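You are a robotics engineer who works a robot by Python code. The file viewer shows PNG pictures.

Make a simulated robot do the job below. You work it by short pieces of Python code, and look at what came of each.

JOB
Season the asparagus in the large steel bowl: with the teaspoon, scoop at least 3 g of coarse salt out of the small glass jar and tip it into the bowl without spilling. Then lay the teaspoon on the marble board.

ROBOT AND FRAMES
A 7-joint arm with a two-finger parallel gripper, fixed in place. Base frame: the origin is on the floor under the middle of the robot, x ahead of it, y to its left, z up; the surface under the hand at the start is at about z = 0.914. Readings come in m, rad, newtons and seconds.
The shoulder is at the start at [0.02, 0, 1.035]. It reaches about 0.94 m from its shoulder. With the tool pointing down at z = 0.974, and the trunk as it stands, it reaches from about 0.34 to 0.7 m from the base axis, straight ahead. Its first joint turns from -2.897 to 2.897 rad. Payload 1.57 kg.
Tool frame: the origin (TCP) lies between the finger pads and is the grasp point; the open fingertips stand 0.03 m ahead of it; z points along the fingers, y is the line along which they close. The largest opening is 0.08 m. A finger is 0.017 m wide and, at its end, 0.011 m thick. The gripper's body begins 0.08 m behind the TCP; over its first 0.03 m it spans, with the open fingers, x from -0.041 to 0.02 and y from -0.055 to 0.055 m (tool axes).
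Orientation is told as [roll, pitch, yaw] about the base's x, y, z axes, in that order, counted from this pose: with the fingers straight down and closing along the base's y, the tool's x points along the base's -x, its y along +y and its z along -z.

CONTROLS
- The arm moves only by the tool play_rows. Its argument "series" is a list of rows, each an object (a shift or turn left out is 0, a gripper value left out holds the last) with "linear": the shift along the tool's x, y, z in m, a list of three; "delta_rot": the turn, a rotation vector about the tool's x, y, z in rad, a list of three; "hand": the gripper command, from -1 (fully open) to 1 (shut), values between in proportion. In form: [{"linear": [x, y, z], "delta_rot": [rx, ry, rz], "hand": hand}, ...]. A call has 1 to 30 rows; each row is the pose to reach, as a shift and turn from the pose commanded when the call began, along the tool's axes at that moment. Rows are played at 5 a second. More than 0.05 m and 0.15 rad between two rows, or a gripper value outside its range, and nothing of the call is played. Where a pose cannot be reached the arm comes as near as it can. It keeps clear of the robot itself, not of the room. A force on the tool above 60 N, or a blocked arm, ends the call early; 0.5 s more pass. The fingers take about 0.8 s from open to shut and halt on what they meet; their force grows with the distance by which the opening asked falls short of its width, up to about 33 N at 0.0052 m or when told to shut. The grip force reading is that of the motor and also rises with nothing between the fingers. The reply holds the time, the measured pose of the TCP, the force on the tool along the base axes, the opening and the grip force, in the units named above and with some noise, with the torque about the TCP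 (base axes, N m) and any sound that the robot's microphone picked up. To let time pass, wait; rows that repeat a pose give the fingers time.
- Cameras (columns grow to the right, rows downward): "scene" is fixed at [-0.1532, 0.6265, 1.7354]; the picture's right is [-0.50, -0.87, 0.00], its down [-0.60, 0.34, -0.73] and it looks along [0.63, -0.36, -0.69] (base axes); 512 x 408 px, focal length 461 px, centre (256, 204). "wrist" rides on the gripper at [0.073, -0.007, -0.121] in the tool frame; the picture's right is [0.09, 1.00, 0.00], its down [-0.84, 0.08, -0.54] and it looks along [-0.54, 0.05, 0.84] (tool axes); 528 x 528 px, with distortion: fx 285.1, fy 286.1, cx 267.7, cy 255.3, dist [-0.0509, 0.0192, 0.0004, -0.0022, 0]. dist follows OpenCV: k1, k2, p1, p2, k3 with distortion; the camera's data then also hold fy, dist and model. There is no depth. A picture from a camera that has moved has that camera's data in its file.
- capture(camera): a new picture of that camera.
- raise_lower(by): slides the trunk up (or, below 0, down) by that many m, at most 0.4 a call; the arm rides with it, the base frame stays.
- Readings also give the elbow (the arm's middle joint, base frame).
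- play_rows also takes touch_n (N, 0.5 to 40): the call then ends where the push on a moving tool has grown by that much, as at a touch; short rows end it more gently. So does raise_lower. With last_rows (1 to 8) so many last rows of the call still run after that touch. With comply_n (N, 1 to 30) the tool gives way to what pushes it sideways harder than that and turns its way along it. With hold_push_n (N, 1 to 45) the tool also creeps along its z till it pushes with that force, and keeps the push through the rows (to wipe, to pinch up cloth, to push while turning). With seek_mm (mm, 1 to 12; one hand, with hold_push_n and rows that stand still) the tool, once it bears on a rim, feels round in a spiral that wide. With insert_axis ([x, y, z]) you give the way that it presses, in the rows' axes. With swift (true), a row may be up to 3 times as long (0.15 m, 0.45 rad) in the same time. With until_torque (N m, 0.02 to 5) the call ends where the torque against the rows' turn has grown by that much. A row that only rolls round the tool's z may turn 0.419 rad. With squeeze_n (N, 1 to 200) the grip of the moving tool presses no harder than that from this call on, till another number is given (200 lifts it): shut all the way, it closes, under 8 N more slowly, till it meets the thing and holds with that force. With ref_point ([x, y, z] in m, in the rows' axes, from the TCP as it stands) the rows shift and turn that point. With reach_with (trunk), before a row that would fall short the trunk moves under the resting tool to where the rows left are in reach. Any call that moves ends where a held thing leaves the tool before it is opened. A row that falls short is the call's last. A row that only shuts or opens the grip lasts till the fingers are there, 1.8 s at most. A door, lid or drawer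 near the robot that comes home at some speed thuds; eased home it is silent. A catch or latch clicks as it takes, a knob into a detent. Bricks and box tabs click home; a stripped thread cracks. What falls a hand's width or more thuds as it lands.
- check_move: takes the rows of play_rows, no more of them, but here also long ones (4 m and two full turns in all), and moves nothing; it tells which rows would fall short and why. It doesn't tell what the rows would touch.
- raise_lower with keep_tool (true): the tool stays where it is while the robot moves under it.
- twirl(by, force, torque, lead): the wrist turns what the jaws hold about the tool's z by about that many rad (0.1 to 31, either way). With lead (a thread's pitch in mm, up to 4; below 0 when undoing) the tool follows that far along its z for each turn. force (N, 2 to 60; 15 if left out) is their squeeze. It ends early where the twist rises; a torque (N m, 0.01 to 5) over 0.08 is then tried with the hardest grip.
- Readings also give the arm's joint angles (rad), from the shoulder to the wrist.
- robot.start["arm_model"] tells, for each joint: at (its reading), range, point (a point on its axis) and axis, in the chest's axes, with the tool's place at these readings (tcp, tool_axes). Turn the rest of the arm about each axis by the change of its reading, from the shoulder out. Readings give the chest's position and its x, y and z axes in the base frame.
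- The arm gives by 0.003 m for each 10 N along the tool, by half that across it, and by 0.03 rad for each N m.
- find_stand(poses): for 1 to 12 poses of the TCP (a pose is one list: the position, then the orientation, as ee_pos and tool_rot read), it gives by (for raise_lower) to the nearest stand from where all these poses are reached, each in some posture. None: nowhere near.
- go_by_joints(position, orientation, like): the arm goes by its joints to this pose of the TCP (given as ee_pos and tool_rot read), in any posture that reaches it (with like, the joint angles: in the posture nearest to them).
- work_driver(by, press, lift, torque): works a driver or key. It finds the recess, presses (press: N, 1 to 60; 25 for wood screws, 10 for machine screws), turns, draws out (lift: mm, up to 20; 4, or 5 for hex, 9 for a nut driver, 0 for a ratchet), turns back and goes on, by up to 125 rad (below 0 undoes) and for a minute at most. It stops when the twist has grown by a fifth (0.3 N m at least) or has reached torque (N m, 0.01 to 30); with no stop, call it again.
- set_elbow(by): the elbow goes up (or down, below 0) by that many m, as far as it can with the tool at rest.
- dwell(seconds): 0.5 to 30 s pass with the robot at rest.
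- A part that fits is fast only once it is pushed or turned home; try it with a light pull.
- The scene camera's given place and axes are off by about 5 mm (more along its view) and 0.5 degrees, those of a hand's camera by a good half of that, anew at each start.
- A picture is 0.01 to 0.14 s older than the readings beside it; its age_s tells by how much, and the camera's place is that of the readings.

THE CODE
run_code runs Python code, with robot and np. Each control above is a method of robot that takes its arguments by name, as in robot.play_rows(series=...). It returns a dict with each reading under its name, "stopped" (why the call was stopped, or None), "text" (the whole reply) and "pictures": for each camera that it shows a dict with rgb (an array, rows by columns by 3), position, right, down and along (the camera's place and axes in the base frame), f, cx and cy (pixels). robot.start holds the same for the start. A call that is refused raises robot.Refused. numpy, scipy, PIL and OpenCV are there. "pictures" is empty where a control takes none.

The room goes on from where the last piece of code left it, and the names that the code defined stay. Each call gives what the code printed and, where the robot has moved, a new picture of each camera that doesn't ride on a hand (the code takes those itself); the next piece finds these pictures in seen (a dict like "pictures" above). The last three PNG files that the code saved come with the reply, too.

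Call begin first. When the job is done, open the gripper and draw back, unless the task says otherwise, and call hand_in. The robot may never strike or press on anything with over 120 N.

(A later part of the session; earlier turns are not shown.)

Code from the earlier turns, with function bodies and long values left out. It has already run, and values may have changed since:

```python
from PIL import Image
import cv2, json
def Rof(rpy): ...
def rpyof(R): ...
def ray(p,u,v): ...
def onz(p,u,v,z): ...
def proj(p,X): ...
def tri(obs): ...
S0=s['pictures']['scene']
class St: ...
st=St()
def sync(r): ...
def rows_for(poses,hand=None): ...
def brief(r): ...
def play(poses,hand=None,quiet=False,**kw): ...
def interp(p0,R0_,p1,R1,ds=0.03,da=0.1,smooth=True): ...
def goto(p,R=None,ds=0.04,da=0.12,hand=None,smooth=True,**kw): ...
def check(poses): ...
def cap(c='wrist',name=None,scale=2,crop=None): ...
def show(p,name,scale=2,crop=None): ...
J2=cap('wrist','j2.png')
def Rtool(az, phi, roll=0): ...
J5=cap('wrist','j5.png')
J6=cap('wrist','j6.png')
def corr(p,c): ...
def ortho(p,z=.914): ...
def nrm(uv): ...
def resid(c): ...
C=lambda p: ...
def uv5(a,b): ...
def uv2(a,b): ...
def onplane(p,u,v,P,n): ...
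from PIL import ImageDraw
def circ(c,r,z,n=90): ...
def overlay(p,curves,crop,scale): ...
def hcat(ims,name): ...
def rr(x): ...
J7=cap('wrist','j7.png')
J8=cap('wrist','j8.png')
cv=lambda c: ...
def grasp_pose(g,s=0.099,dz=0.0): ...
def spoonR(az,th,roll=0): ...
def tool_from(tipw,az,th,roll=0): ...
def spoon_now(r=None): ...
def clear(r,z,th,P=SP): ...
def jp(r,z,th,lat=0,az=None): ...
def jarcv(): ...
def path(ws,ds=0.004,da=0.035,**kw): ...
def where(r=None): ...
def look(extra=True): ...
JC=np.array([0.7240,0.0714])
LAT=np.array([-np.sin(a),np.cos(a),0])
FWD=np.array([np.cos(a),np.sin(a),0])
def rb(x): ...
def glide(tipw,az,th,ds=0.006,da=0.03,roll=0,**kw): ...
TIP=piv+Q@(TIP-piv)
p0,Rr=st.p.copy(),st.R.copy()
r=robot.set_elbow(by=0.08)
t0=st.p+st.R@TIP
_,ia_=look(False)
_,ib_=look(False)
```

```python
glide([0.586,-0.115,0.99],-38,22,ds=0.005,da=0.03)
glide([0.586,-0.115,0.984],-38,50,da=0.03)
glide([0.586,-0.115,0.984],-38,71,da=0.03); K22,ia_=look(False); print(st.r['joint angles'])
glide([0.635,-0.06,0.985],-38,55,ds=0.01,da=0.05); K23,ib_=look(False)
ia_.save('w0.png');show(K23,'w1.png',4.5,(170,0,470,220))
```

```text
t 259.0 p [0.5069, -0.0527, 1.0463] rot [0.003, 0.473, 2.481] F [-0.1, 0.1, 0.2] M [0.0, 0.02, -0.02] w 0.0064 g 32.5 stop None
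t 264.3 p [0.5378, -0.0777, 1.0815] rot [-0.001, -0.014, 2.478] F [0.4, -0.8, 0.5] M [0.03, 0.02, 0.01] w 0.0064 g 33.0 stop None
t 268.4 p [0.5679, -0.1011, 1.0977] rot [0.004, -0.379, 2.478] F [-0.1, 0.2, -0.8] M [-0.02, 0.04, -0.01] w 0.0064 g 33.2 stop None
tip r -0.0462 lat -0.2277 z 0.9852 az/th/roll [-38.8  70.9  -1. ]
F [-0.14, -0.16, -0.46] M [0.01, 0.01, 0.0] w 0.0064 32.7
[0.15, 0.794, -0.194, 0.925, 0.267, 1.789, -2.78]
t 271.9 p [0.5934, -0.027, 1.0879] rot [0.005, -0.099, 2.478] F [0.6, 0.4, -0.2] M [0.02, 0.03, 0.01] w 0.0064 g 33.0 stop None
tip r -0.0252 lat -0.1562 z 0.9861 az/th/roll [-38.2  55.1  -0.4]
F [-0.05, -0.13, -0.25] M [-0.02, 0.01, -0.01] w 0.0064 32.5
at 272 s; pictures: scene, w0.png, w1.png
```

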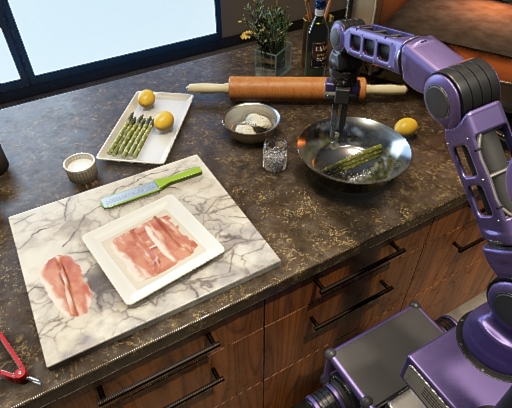

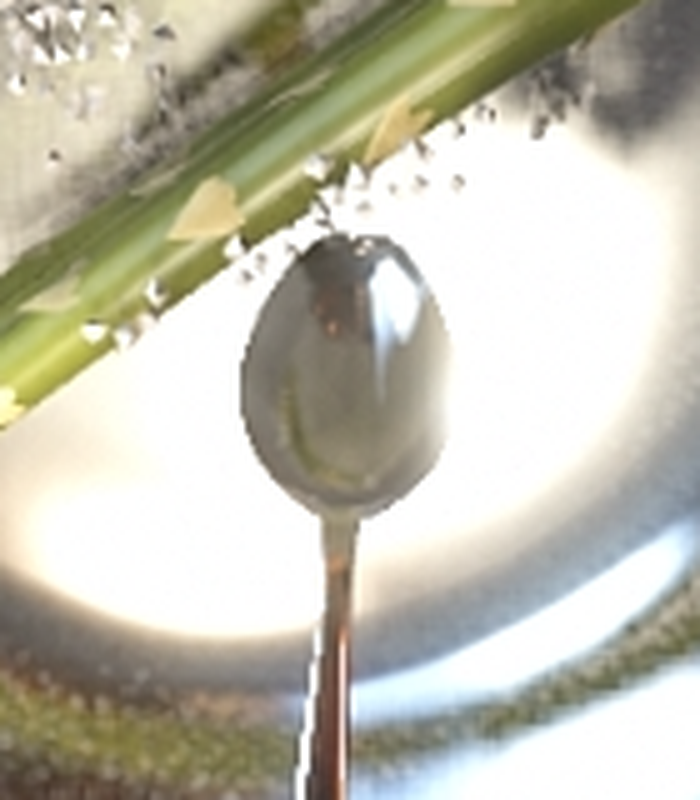

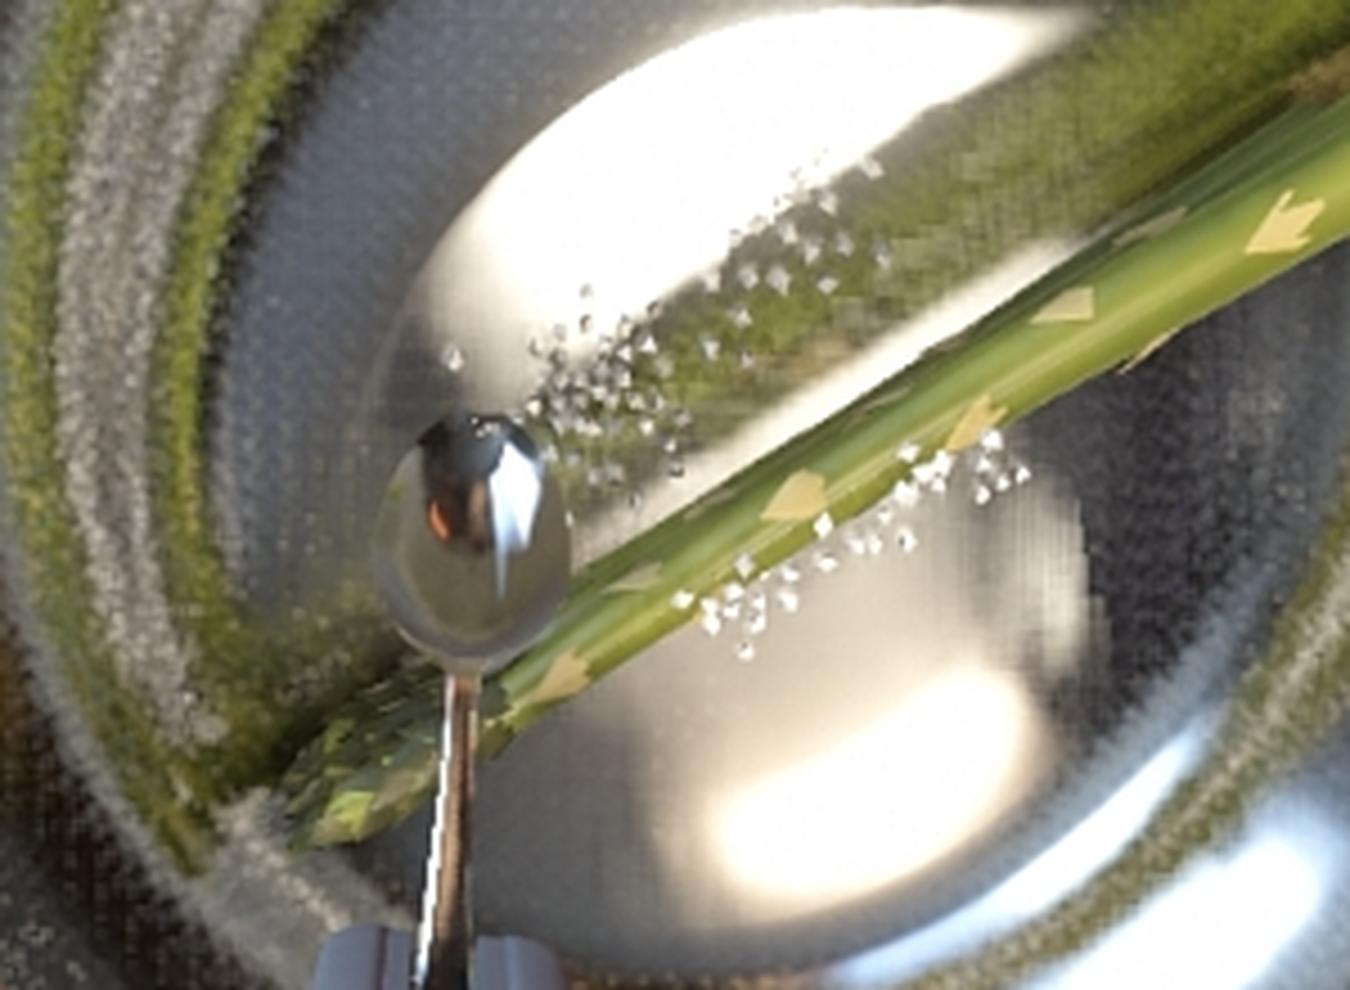

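```python
def spacing(p,c,z=.953,R_=0.022):
    res=0.0002;g=np.arange(-R_,R_,res);X,Y=np.meshgrid(g,g)
    uv=proj(C(p),np.c_[X.ravel()+c[0],Y.ravel()+c[1],np.full(X.size,z)]).astype('f4')
    I=cv2.remap(p['rgb'].mean(2).astype('f4'),uv[:,0].reshape(X.shape),uv[:,1].reshape(X.shape),cv2.INTER_CUBIC)
    B=cv2.GaussianBlur(I,(0,0),4)-cv2.GaussianBlur(I,(0,0),16)
    m=np.hypot(X,Y)<R_-0.002
    from scipy.ndimage import maximum_filter
    pk=(B==maximum_filter(B,size=13))&m&(B>0)
    P=np.c_[X[pk],Y[pk]];D=np.linalg.norm(P[:,None]-P[None],axis=2)+np.eye(len(P))
    F=np.fft.fft2(B*m,s=(512,512));A=np.fft.fftshift(np.fft.ifft2(abs(F)**2).real);yy,xx=np.indices(A.shape);rr_=np.hypot(xx-256,yy-256).round().astype(int)
    ac=np.array([A[rr_==k].mean() for k in range(40)]);k=12+ac[12:34].argmax()
    print('peaks',pk.sum(),'nn mm',np.median(D.min(1))*1000,'autocorr peak mm',k*res*1000)
    im=Image.fromarray(np.clip(I,0,255).astype('u1')).convert('RGB').resize((660,660),Image.BICUBIC);d=ImageDraw.Draw(im)
    for y,x in zip(*np.nonzero(pk)): d.ellipse((3*x-2,3*y-2,3*x+4,3*y+4),fill='red')
    return im
hcat([spacing(J5,JC),spacing(J6,JC)],'g.png');spacing(J2,[.649,.14])
glide([0.635,-0.06,1.05],-36,45,ds=0.012,da=0.05)
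```

```text
peaks 55 nn mm 3.8626415831655696 autocorr peak mm 5.0
peaks 56 nn mm 3.934459830798047 autocorr peak mm 5.0
peaks 56 nn mm 3.841874542459686 autocorr peak mm 5.0
t 274.5 p [0.5773, -0.0184, 1.1424] rot [-0.001, 0.071, 2.51] F [-0.5, 0.0, 0.4] M [-0.02, 0.05, -0.01] w 0.0064 g 32.8 stop None
at 274 s; pictures: scene, g.png
```

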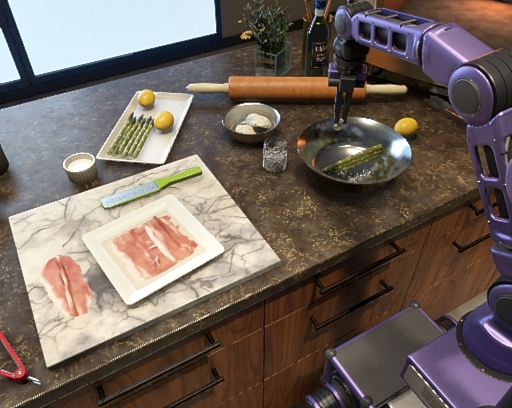

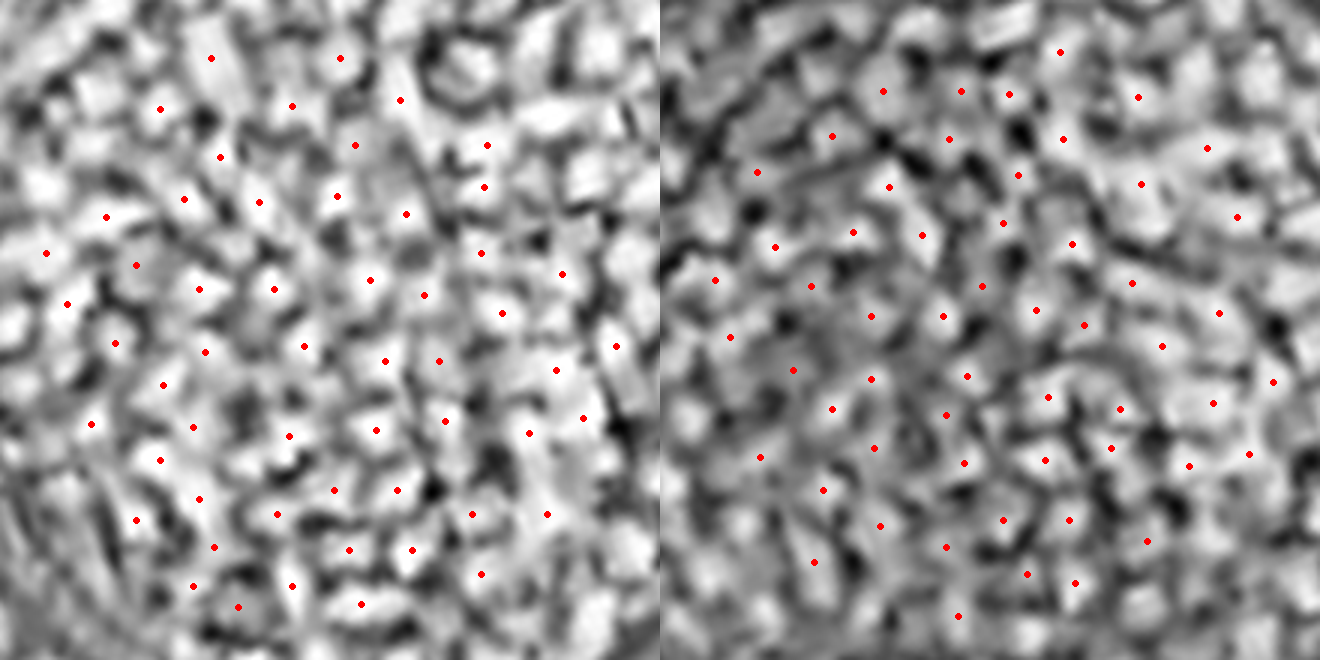

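```python
glide([0.70,0.10,1.05],-25,38,ds=0.015,da=0.05); K24,_=look(False)
glide([0.70,0.31,1.03],-10,25,ds=0.015,da=0.05); K25,_=look(False); print(st.r['joint angles'])
show(K24,'w0.png',3,(60,0,468,330));show(K25,'w1.png',2.3,(0,0,528,400))
for a_ in [(673,745),(505,585),(385,913),(605,515),(470,570)]: print(onz(S0,a_[0]/3,a_[1]/3,.945))
```

```text
t 278.5 p [0.6271, 0.134, 1.1312] rot [0.004, 0.192, 2.708] F [-0.2, -0.9, 0.0] M [0.03, 0.03, 0.03] w 0.0064 g 32.7 stop None
tip r -0.0339 lat 0.0162 z 1.0492 az/th/roll [-25.   38.2  -0.1]
F [0.28, 0.24, -0.1] M [0.0, -0.02, 0.02] w 0.0064 32.7
t 283.6 p [0.6046, 0.3263, 1.0927] rot [0.002, 0.414, 2.967] F [-0.9, 0.2, 0.0] M [0.0, 0.02, 0.0] w 0.0064 g 33.4 stop None
tip r -0.1226 lat 0.2055 z 1.0308 az/th/roll [-10.2  25.   -0.3]
F [0.08, 0.08, -0.21] M [0.01, 0.0, 0.0] w 0.0064 32.9
[-0.721, 0.684, -0.202, 1.143, -0.188, 1.023, -2.311]
[0.4818 0.3456 0.945 ]
[0.713  0.3879 0.945 ]
[0.4445 0.5826 0.945 ]
[0.756  0.2747 0.945 ]
[0.7459 0.4068 0.945 ]
at 284 s; pictures: scene, w0.png, w1.png
```

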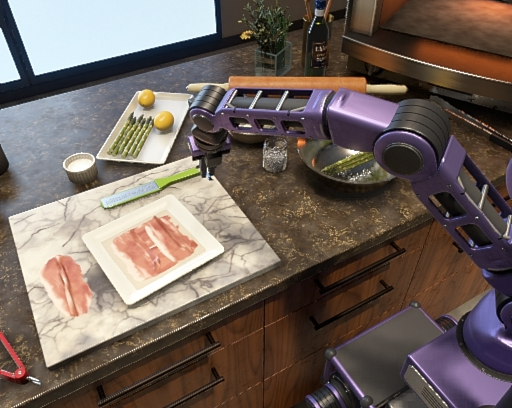

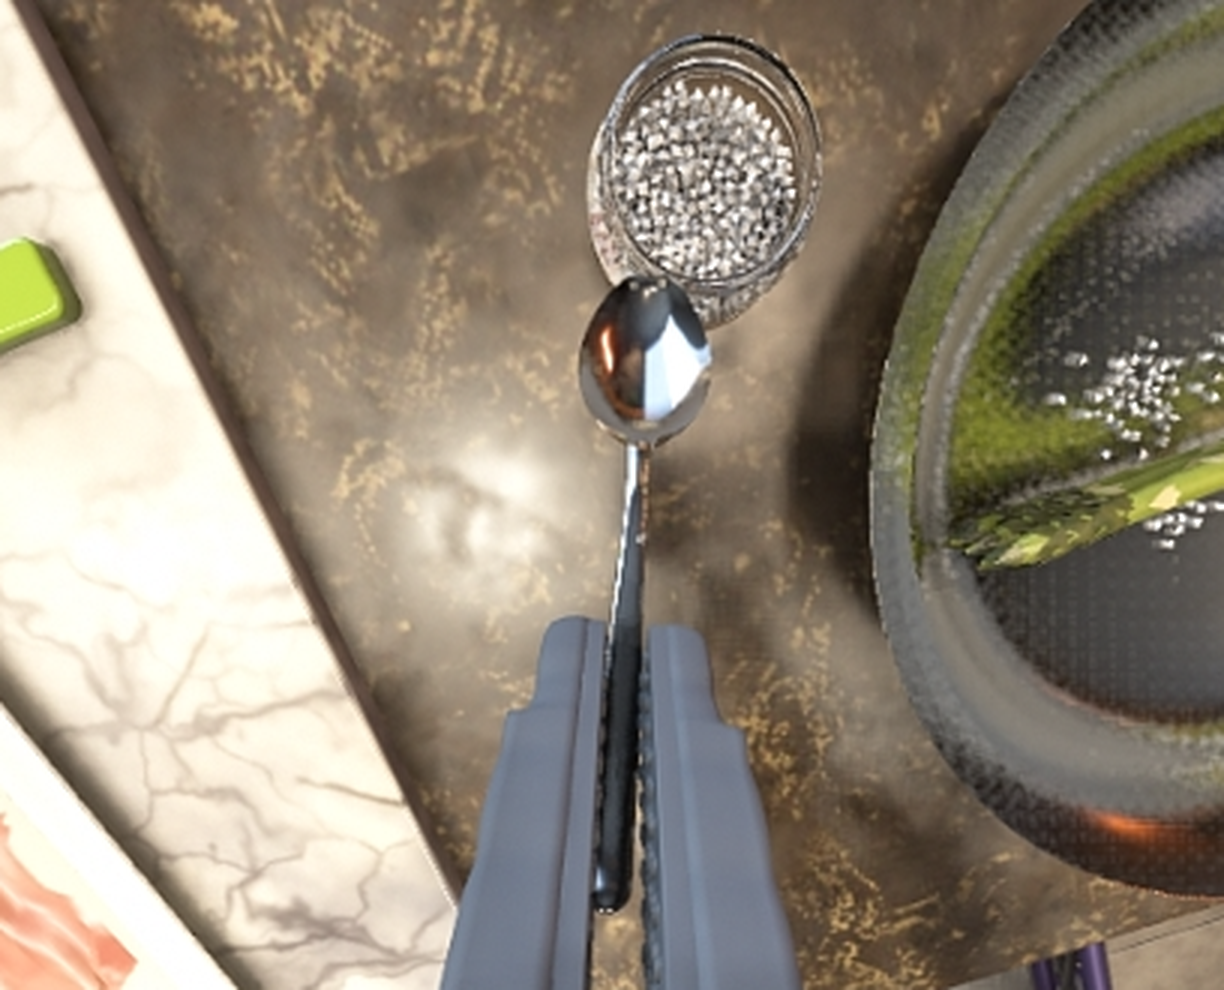

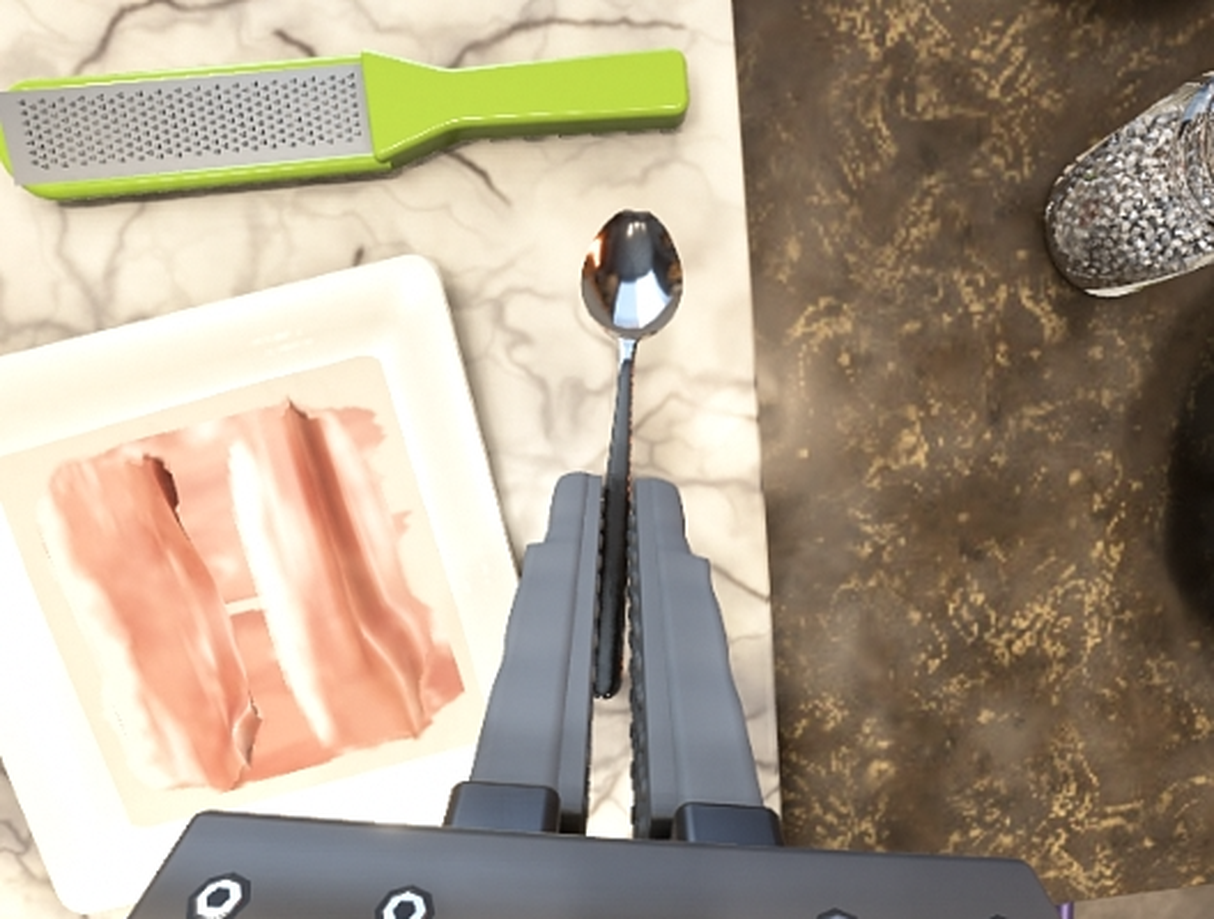

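```python
print(onz(C(K25),760/2.3,400/2.3,.932),onz(C(K25),485/2.3,440/2.3,.95),onz(C(K25),600/2.3,135/2.3,.932))
print(tri([(C(J6),10,159),(C(J7),888/2,420/2),(C(J8),927/2,527/2)]))
check([tool_from([0.71,0.308,0.99],2,0.7),tool_from([0.71,0.308,0.94],2,0.7)])
glide([0.71,0.308,0.99],2,0.7,ds=0.008,da=0.04); print(st.r['joint angles'])
glide([0.71,0.308,0.962],2,0.7,ds=0.005,touch_n=3)
K26,_=look(False); show(K26,'w1.png',2.3,(0,0,528,400))
```

```text
[0.6512 0.2509 0.932 ] [0.6433 0.3724 0.95  ] [0.767  0.3116 0.932 ]
(array([0.8601, 0.2507, 0.9354]), [array([-1.8,  0.4]), array([1.2, 0.4]), array([-2.6, -1. ])])
every row is in reach
t 287.9 p [0.5968, 0.3051, 1.0064] rot [0.004, 0.84, -3.103] F [0.8, -0.4, 0.4] M [-0.02, 0.03, 0.01] w 0.0064 g 32.6 stop None
[-1.136, 0.693, -0.688, 1.749, -0.565, 0.147, -1.92]
t 290.1 p [0.597, 0.3039, 0.9782] rot [0.003, 0.841, -3.103] F [0.6, 0.1, -0.1] M [-0.03, 0.03, 0.0] w 0.0064 g 33.0 stop None
tip r -0.1125 lat 0.2091 z 0.9614 az/th/roll [ 2.1  1.  -0.1]
F [0.13, 0.21, -0.17] M [-0.01, 0.04, 0.0] w 0.0064 33.1
at 291 s; pictures: scene, w1.png
```

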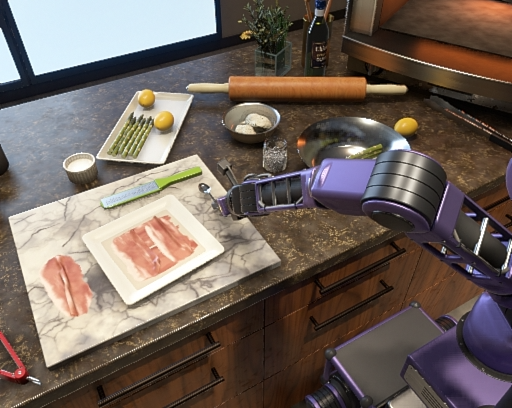

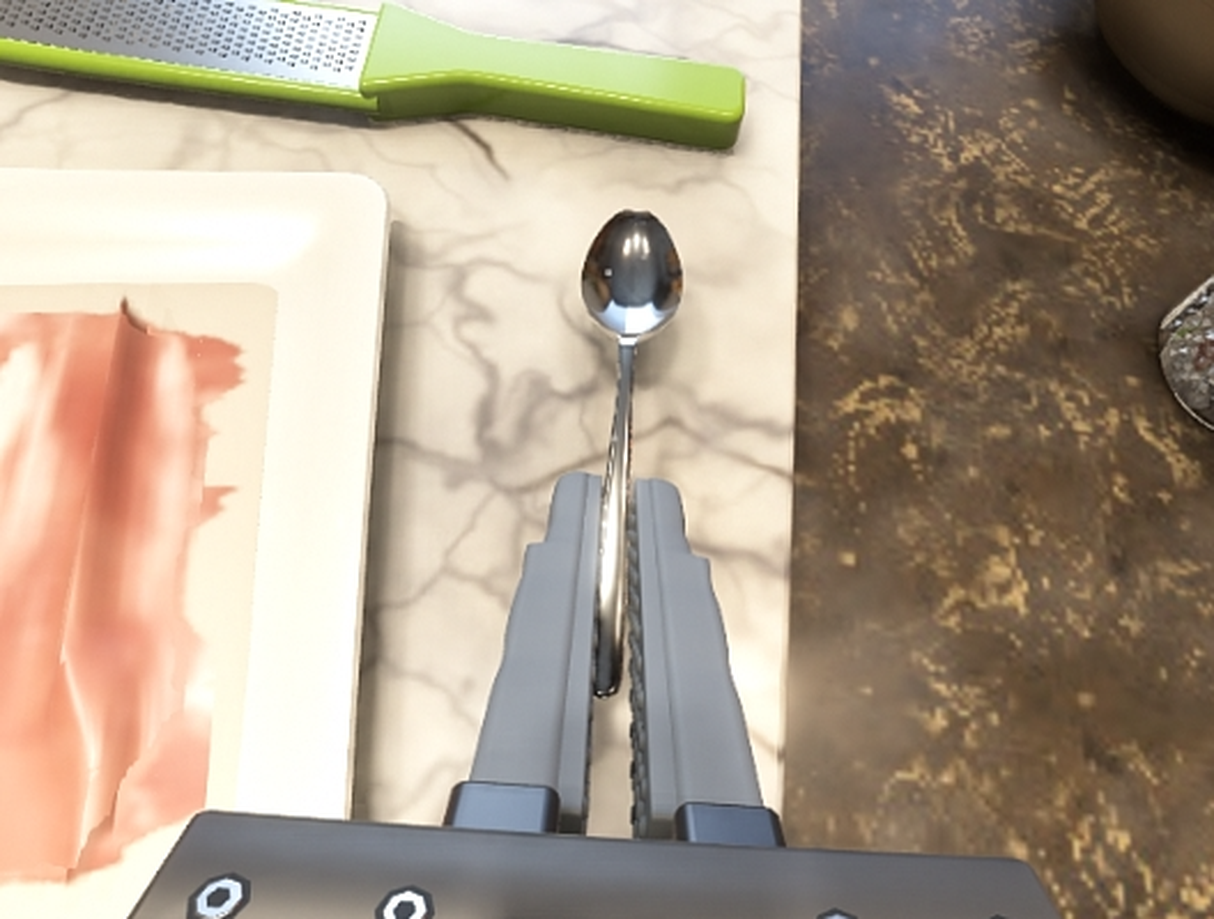

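```python
r=play(interp(st.p,st.R,st.p+[0,0,-0.023],st.R,ds=0.0008,smooth=False),touch_n=2.5)
K27,_=look(False); show(K27,'w1.png',2.3,(0,0,528,400)); print(st.r['joint angles'])
```

```text
t 296.5 p [0.5966, 0.3039, 0.9616] rot [0.003, 0.843, -3.103] F [0.1, 0.2, 0.5] M [-0.02, -0.05, -0.02] w 0.0064 g 33.2 stop stopped in row 27: the force on the tool changed by as much as was asked; the commanded pose now lies on the row's line, as far along as the tool got
time: 296.5
ee_pos: [0.5966, 0.3039, 0.9616]
tool_rot: [0.003, 0.843, -3.103]
wrist_force: [0.1, 0.2, 0.5]
moment: [-0.02, -0.05, -0.02]
width: 0.0064
grasp_force: 33.2
joint angles: [-1.175, 0.813, -0.747, 1.766, -0.548, 0.045, -1.847]
elbow: [0.1503, 0.2454, 1.3198]
joints allow a turn about the tool's z of: [6.283, -1.92]
trunk travel left (down, up): [-0.106, 0.009]
chest position: [-0.0002, -0.0006, 1.0919]
chest axes: [[1.0, 0.0, 0.0], [0.0, 1.0, 0.0], [0.0, 0.0, 1.0]]
stopped in row 27: the force on the tool changed by as much as was asked; the commanded pose now lies on the row's line, as far along as the tool got
tip r -0.1129 lat 0.2090 z 0.9447 az/th/roll [ 2.1  1.  -0.1]
F [-0.34, 0.18, 0.67] M [0.01, -0.05, 0.01] w 0.0064 32.3
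[-1.173, 0.812, -0.745, 1.766, -0.548, 0.045, -1.847]
at 297 s; pictures: scene, w1.png
```

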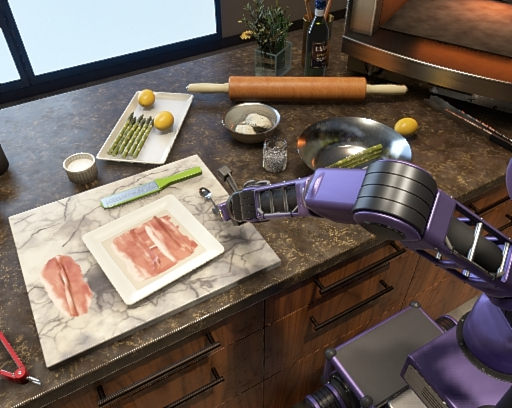

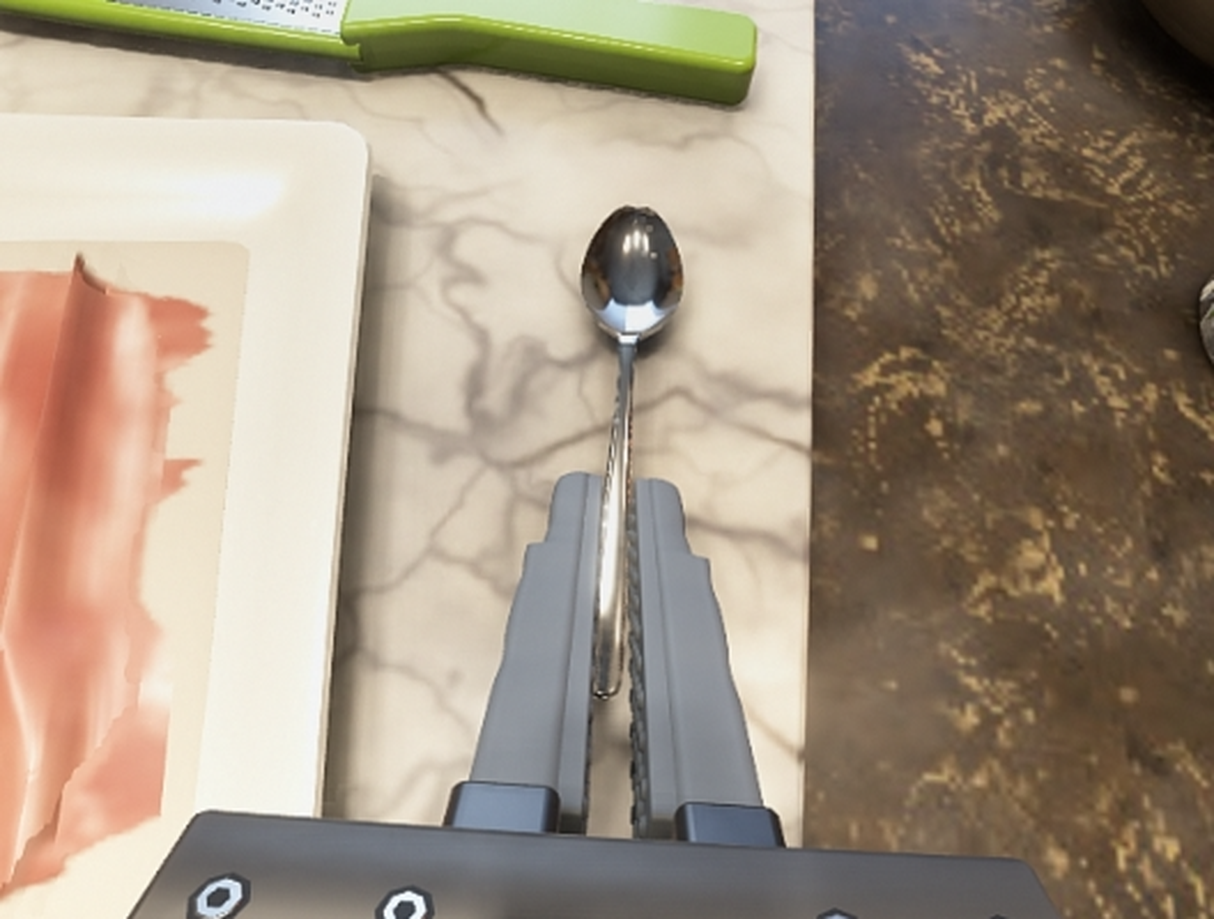

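```python
r=robot.play_rows(series=[{'hand':0.35}]*4);brief(r)
goto(st.p+[0,0,0.03],ds=0.006)
goto(st.p+[0,0,0.08],Rtool(np.radians(-5),np.radians(58)),ds=0.015,da=0.05)
r=robot.play_rows(series=[{'hand':-1}]*4);brief(r)
F1=cap('wrist');show(F1,'w1.png',2.3,(0,0,528,400))
goto([0.66,-0.005,1.12],Rtool(np.radians(-25),np.radians(72)),ds=0.025,da=0.08); robot.dwell(seconds=0.5)
F2=cap('wrist');show(F2,'w2.png',2.8,(0,0,528,400))
```

```text
t 298.1 p [0.5967, 0.3039, 0.9616] rot [0.003, 0.841, -3.103] F [-0.5, 0.2, 0.2] M [0.03, -0.01, 0.0] w 0.0254 g 0.1 stop None
t 300.1 p [0.5965, 0.3052, 0.9903] rot [0.003, 0.841, -3.103] F [0.1, 0.4, -0.1] M [-0.01, -0.01, 0.01] w 0.0254 g 0.1 stop None
t 302.5 p [0.5959, 0.3027, 1.0708] rot [-0.001, 0.562, 3.052] F [0.3, -0.3, -0.6] M [-0.03, -0.01, 0.02] w 0.0254 g 0.1 stop None
t 303.8 p [0.596, 0.3028, 1.0707] rot [-0.001, 0.562, 3.052] F [1.0, -0.7, -0.4] M [-0.02, -0.03, 0.0] w 0.0797 g 0.2 stop None
t 308.2 p [0.6585, -0.0062, 1.1185] rot [0.001, 0.315, 2.706] F [0.0, 0.3, 1.2] M [-0.01, 0.02, -0.03] w 0.0797 g 0.0 stop None
at 309 s; pictures: scene, w1.png, w2.png
```

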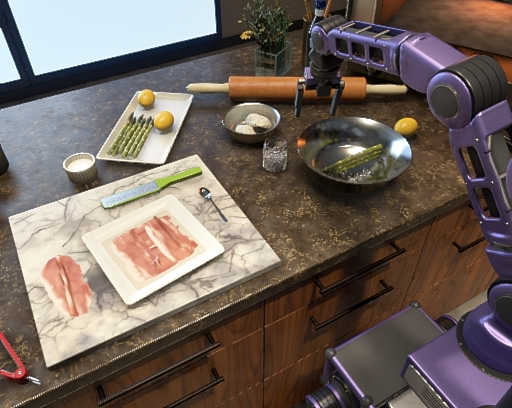

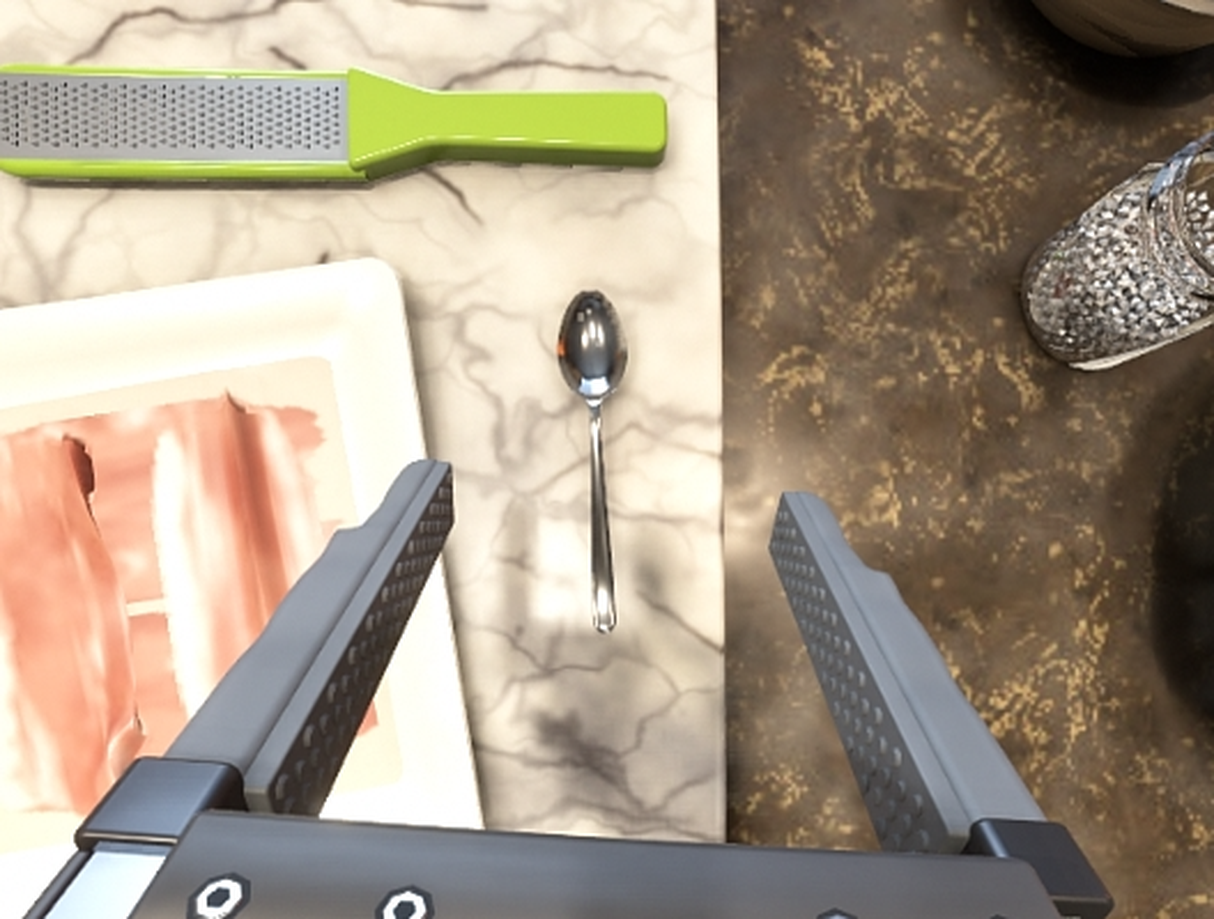

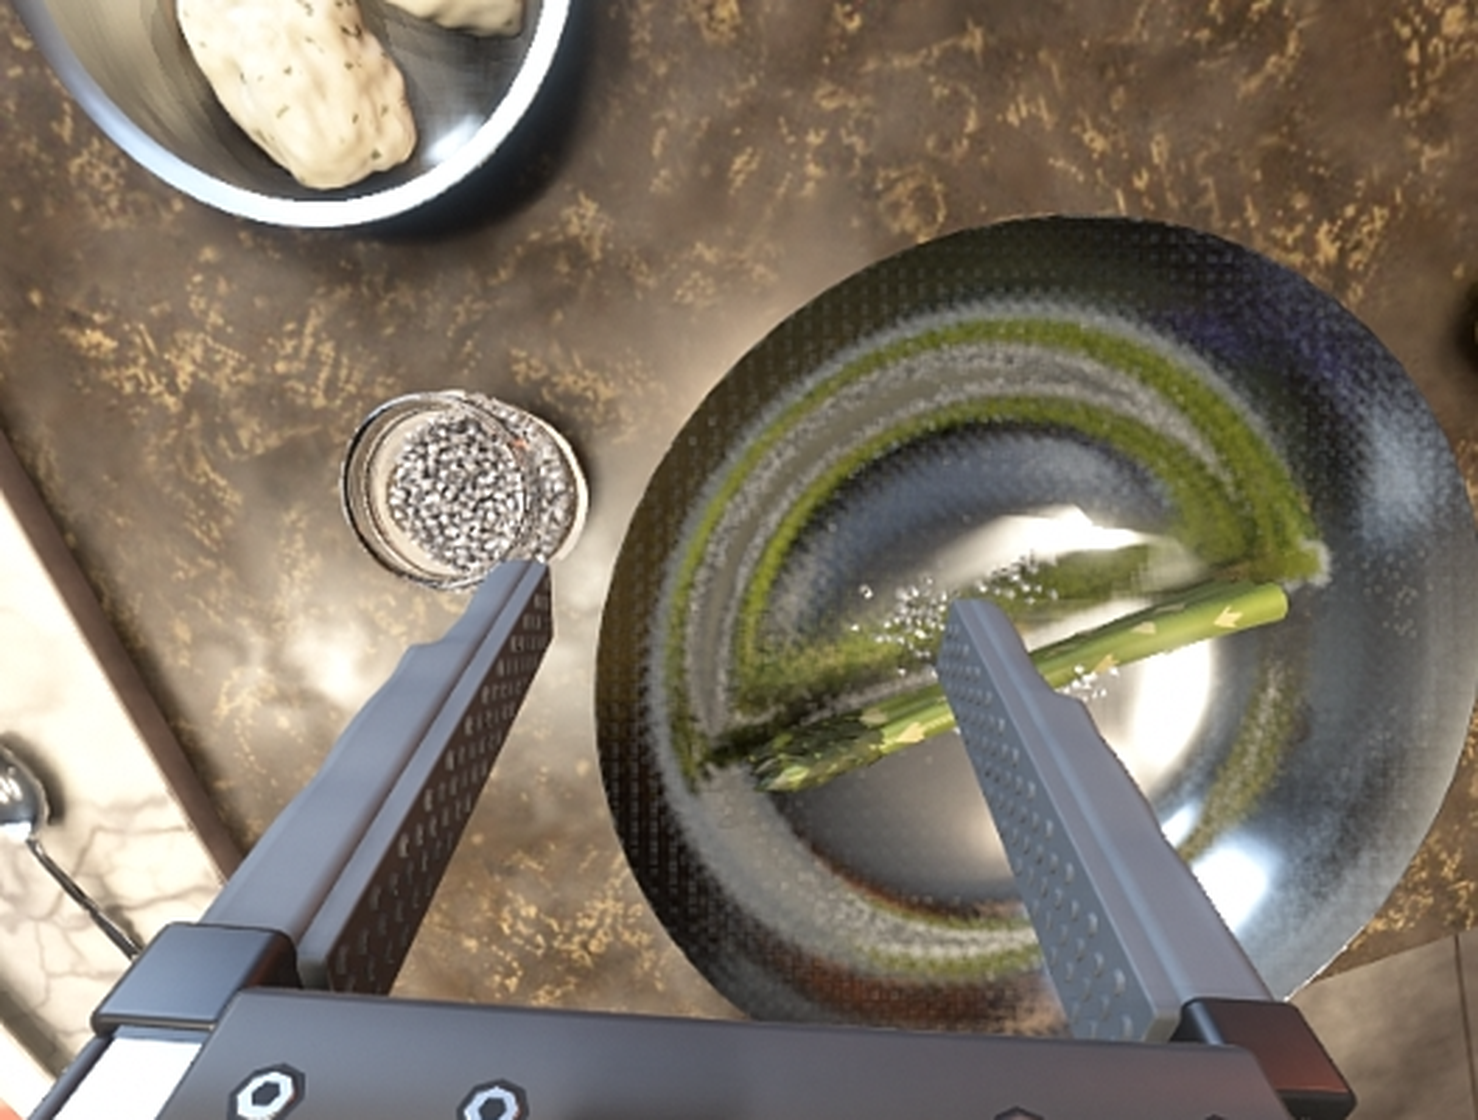

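```python
goto([0.47,-0.03,1.22],Rof([0,0,2.0]),ds=0.03,da=0.1); robot.dwell(seconds=1)
SF=cap('scene')
hcat([overlay(S0,[],(0,20,460,400),2),overlay(SF,[],(0,20,460,400),2)],'s.png')
```

```text
t 311.5 p [0.4691, -0.0297, 1.2175] rot [-0.005, -0.001, 1.998] F [-0.2, -0.5, 0.2] M [0.02, 0.04, 0.05] w 0.0797 g 0.0 stop None
at 312 s; pictures: scene, s.png
```

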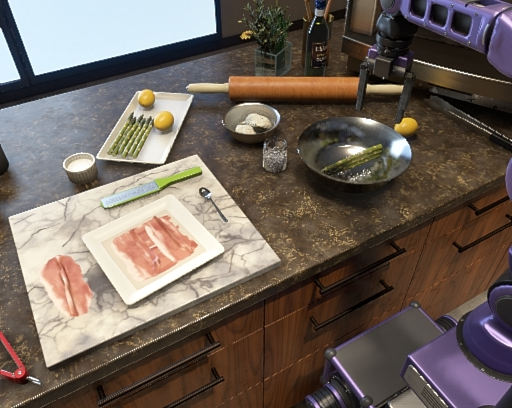

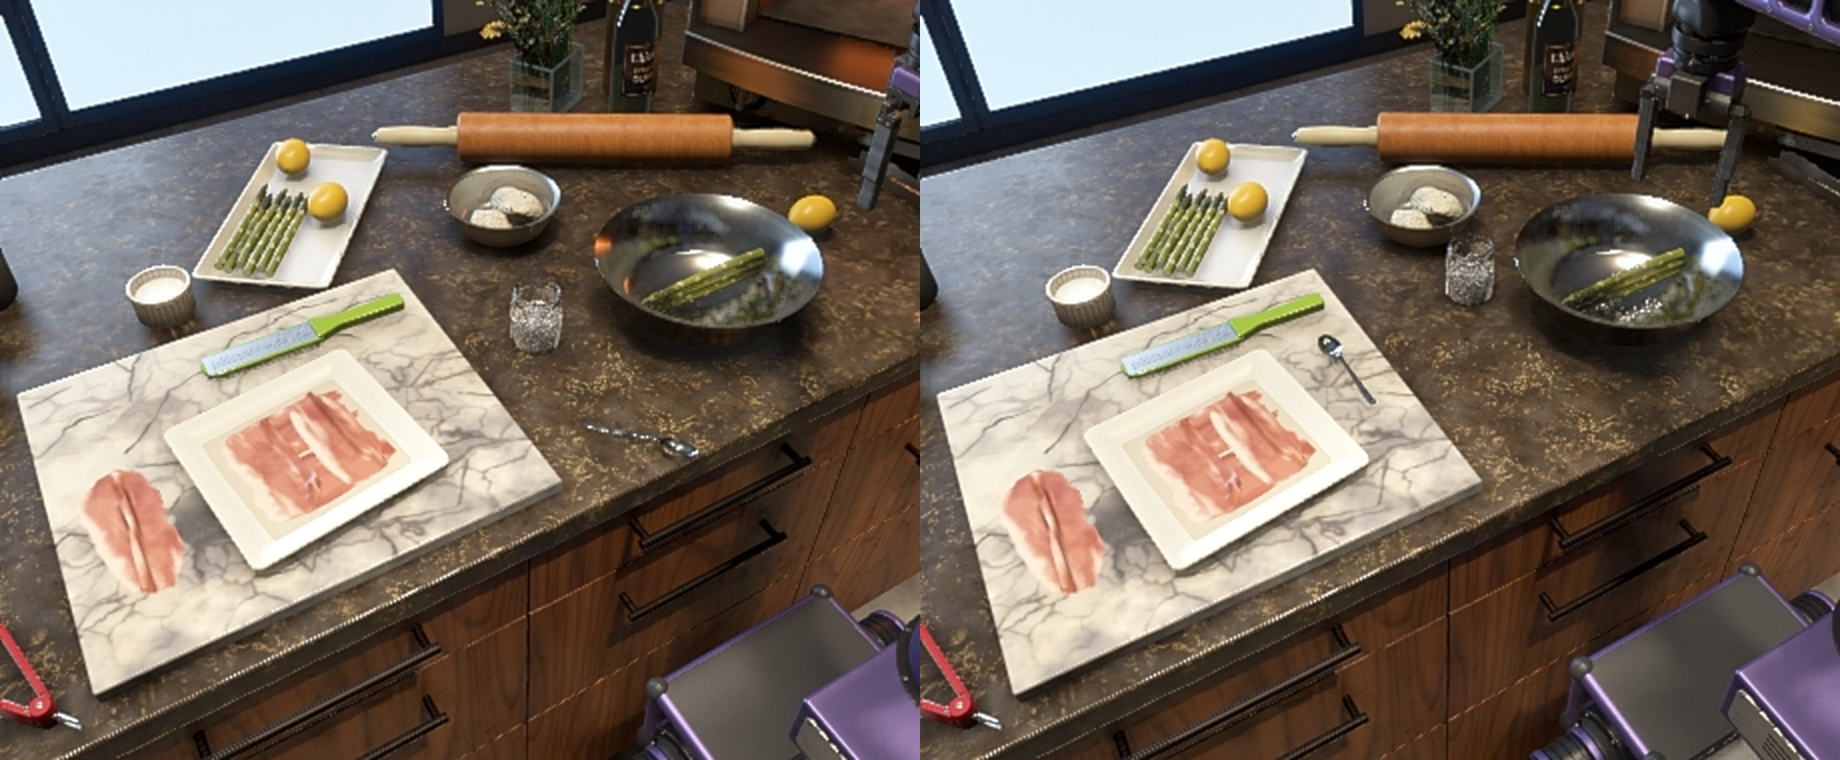

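Request:
hand_in()

```text
Handed in.
```

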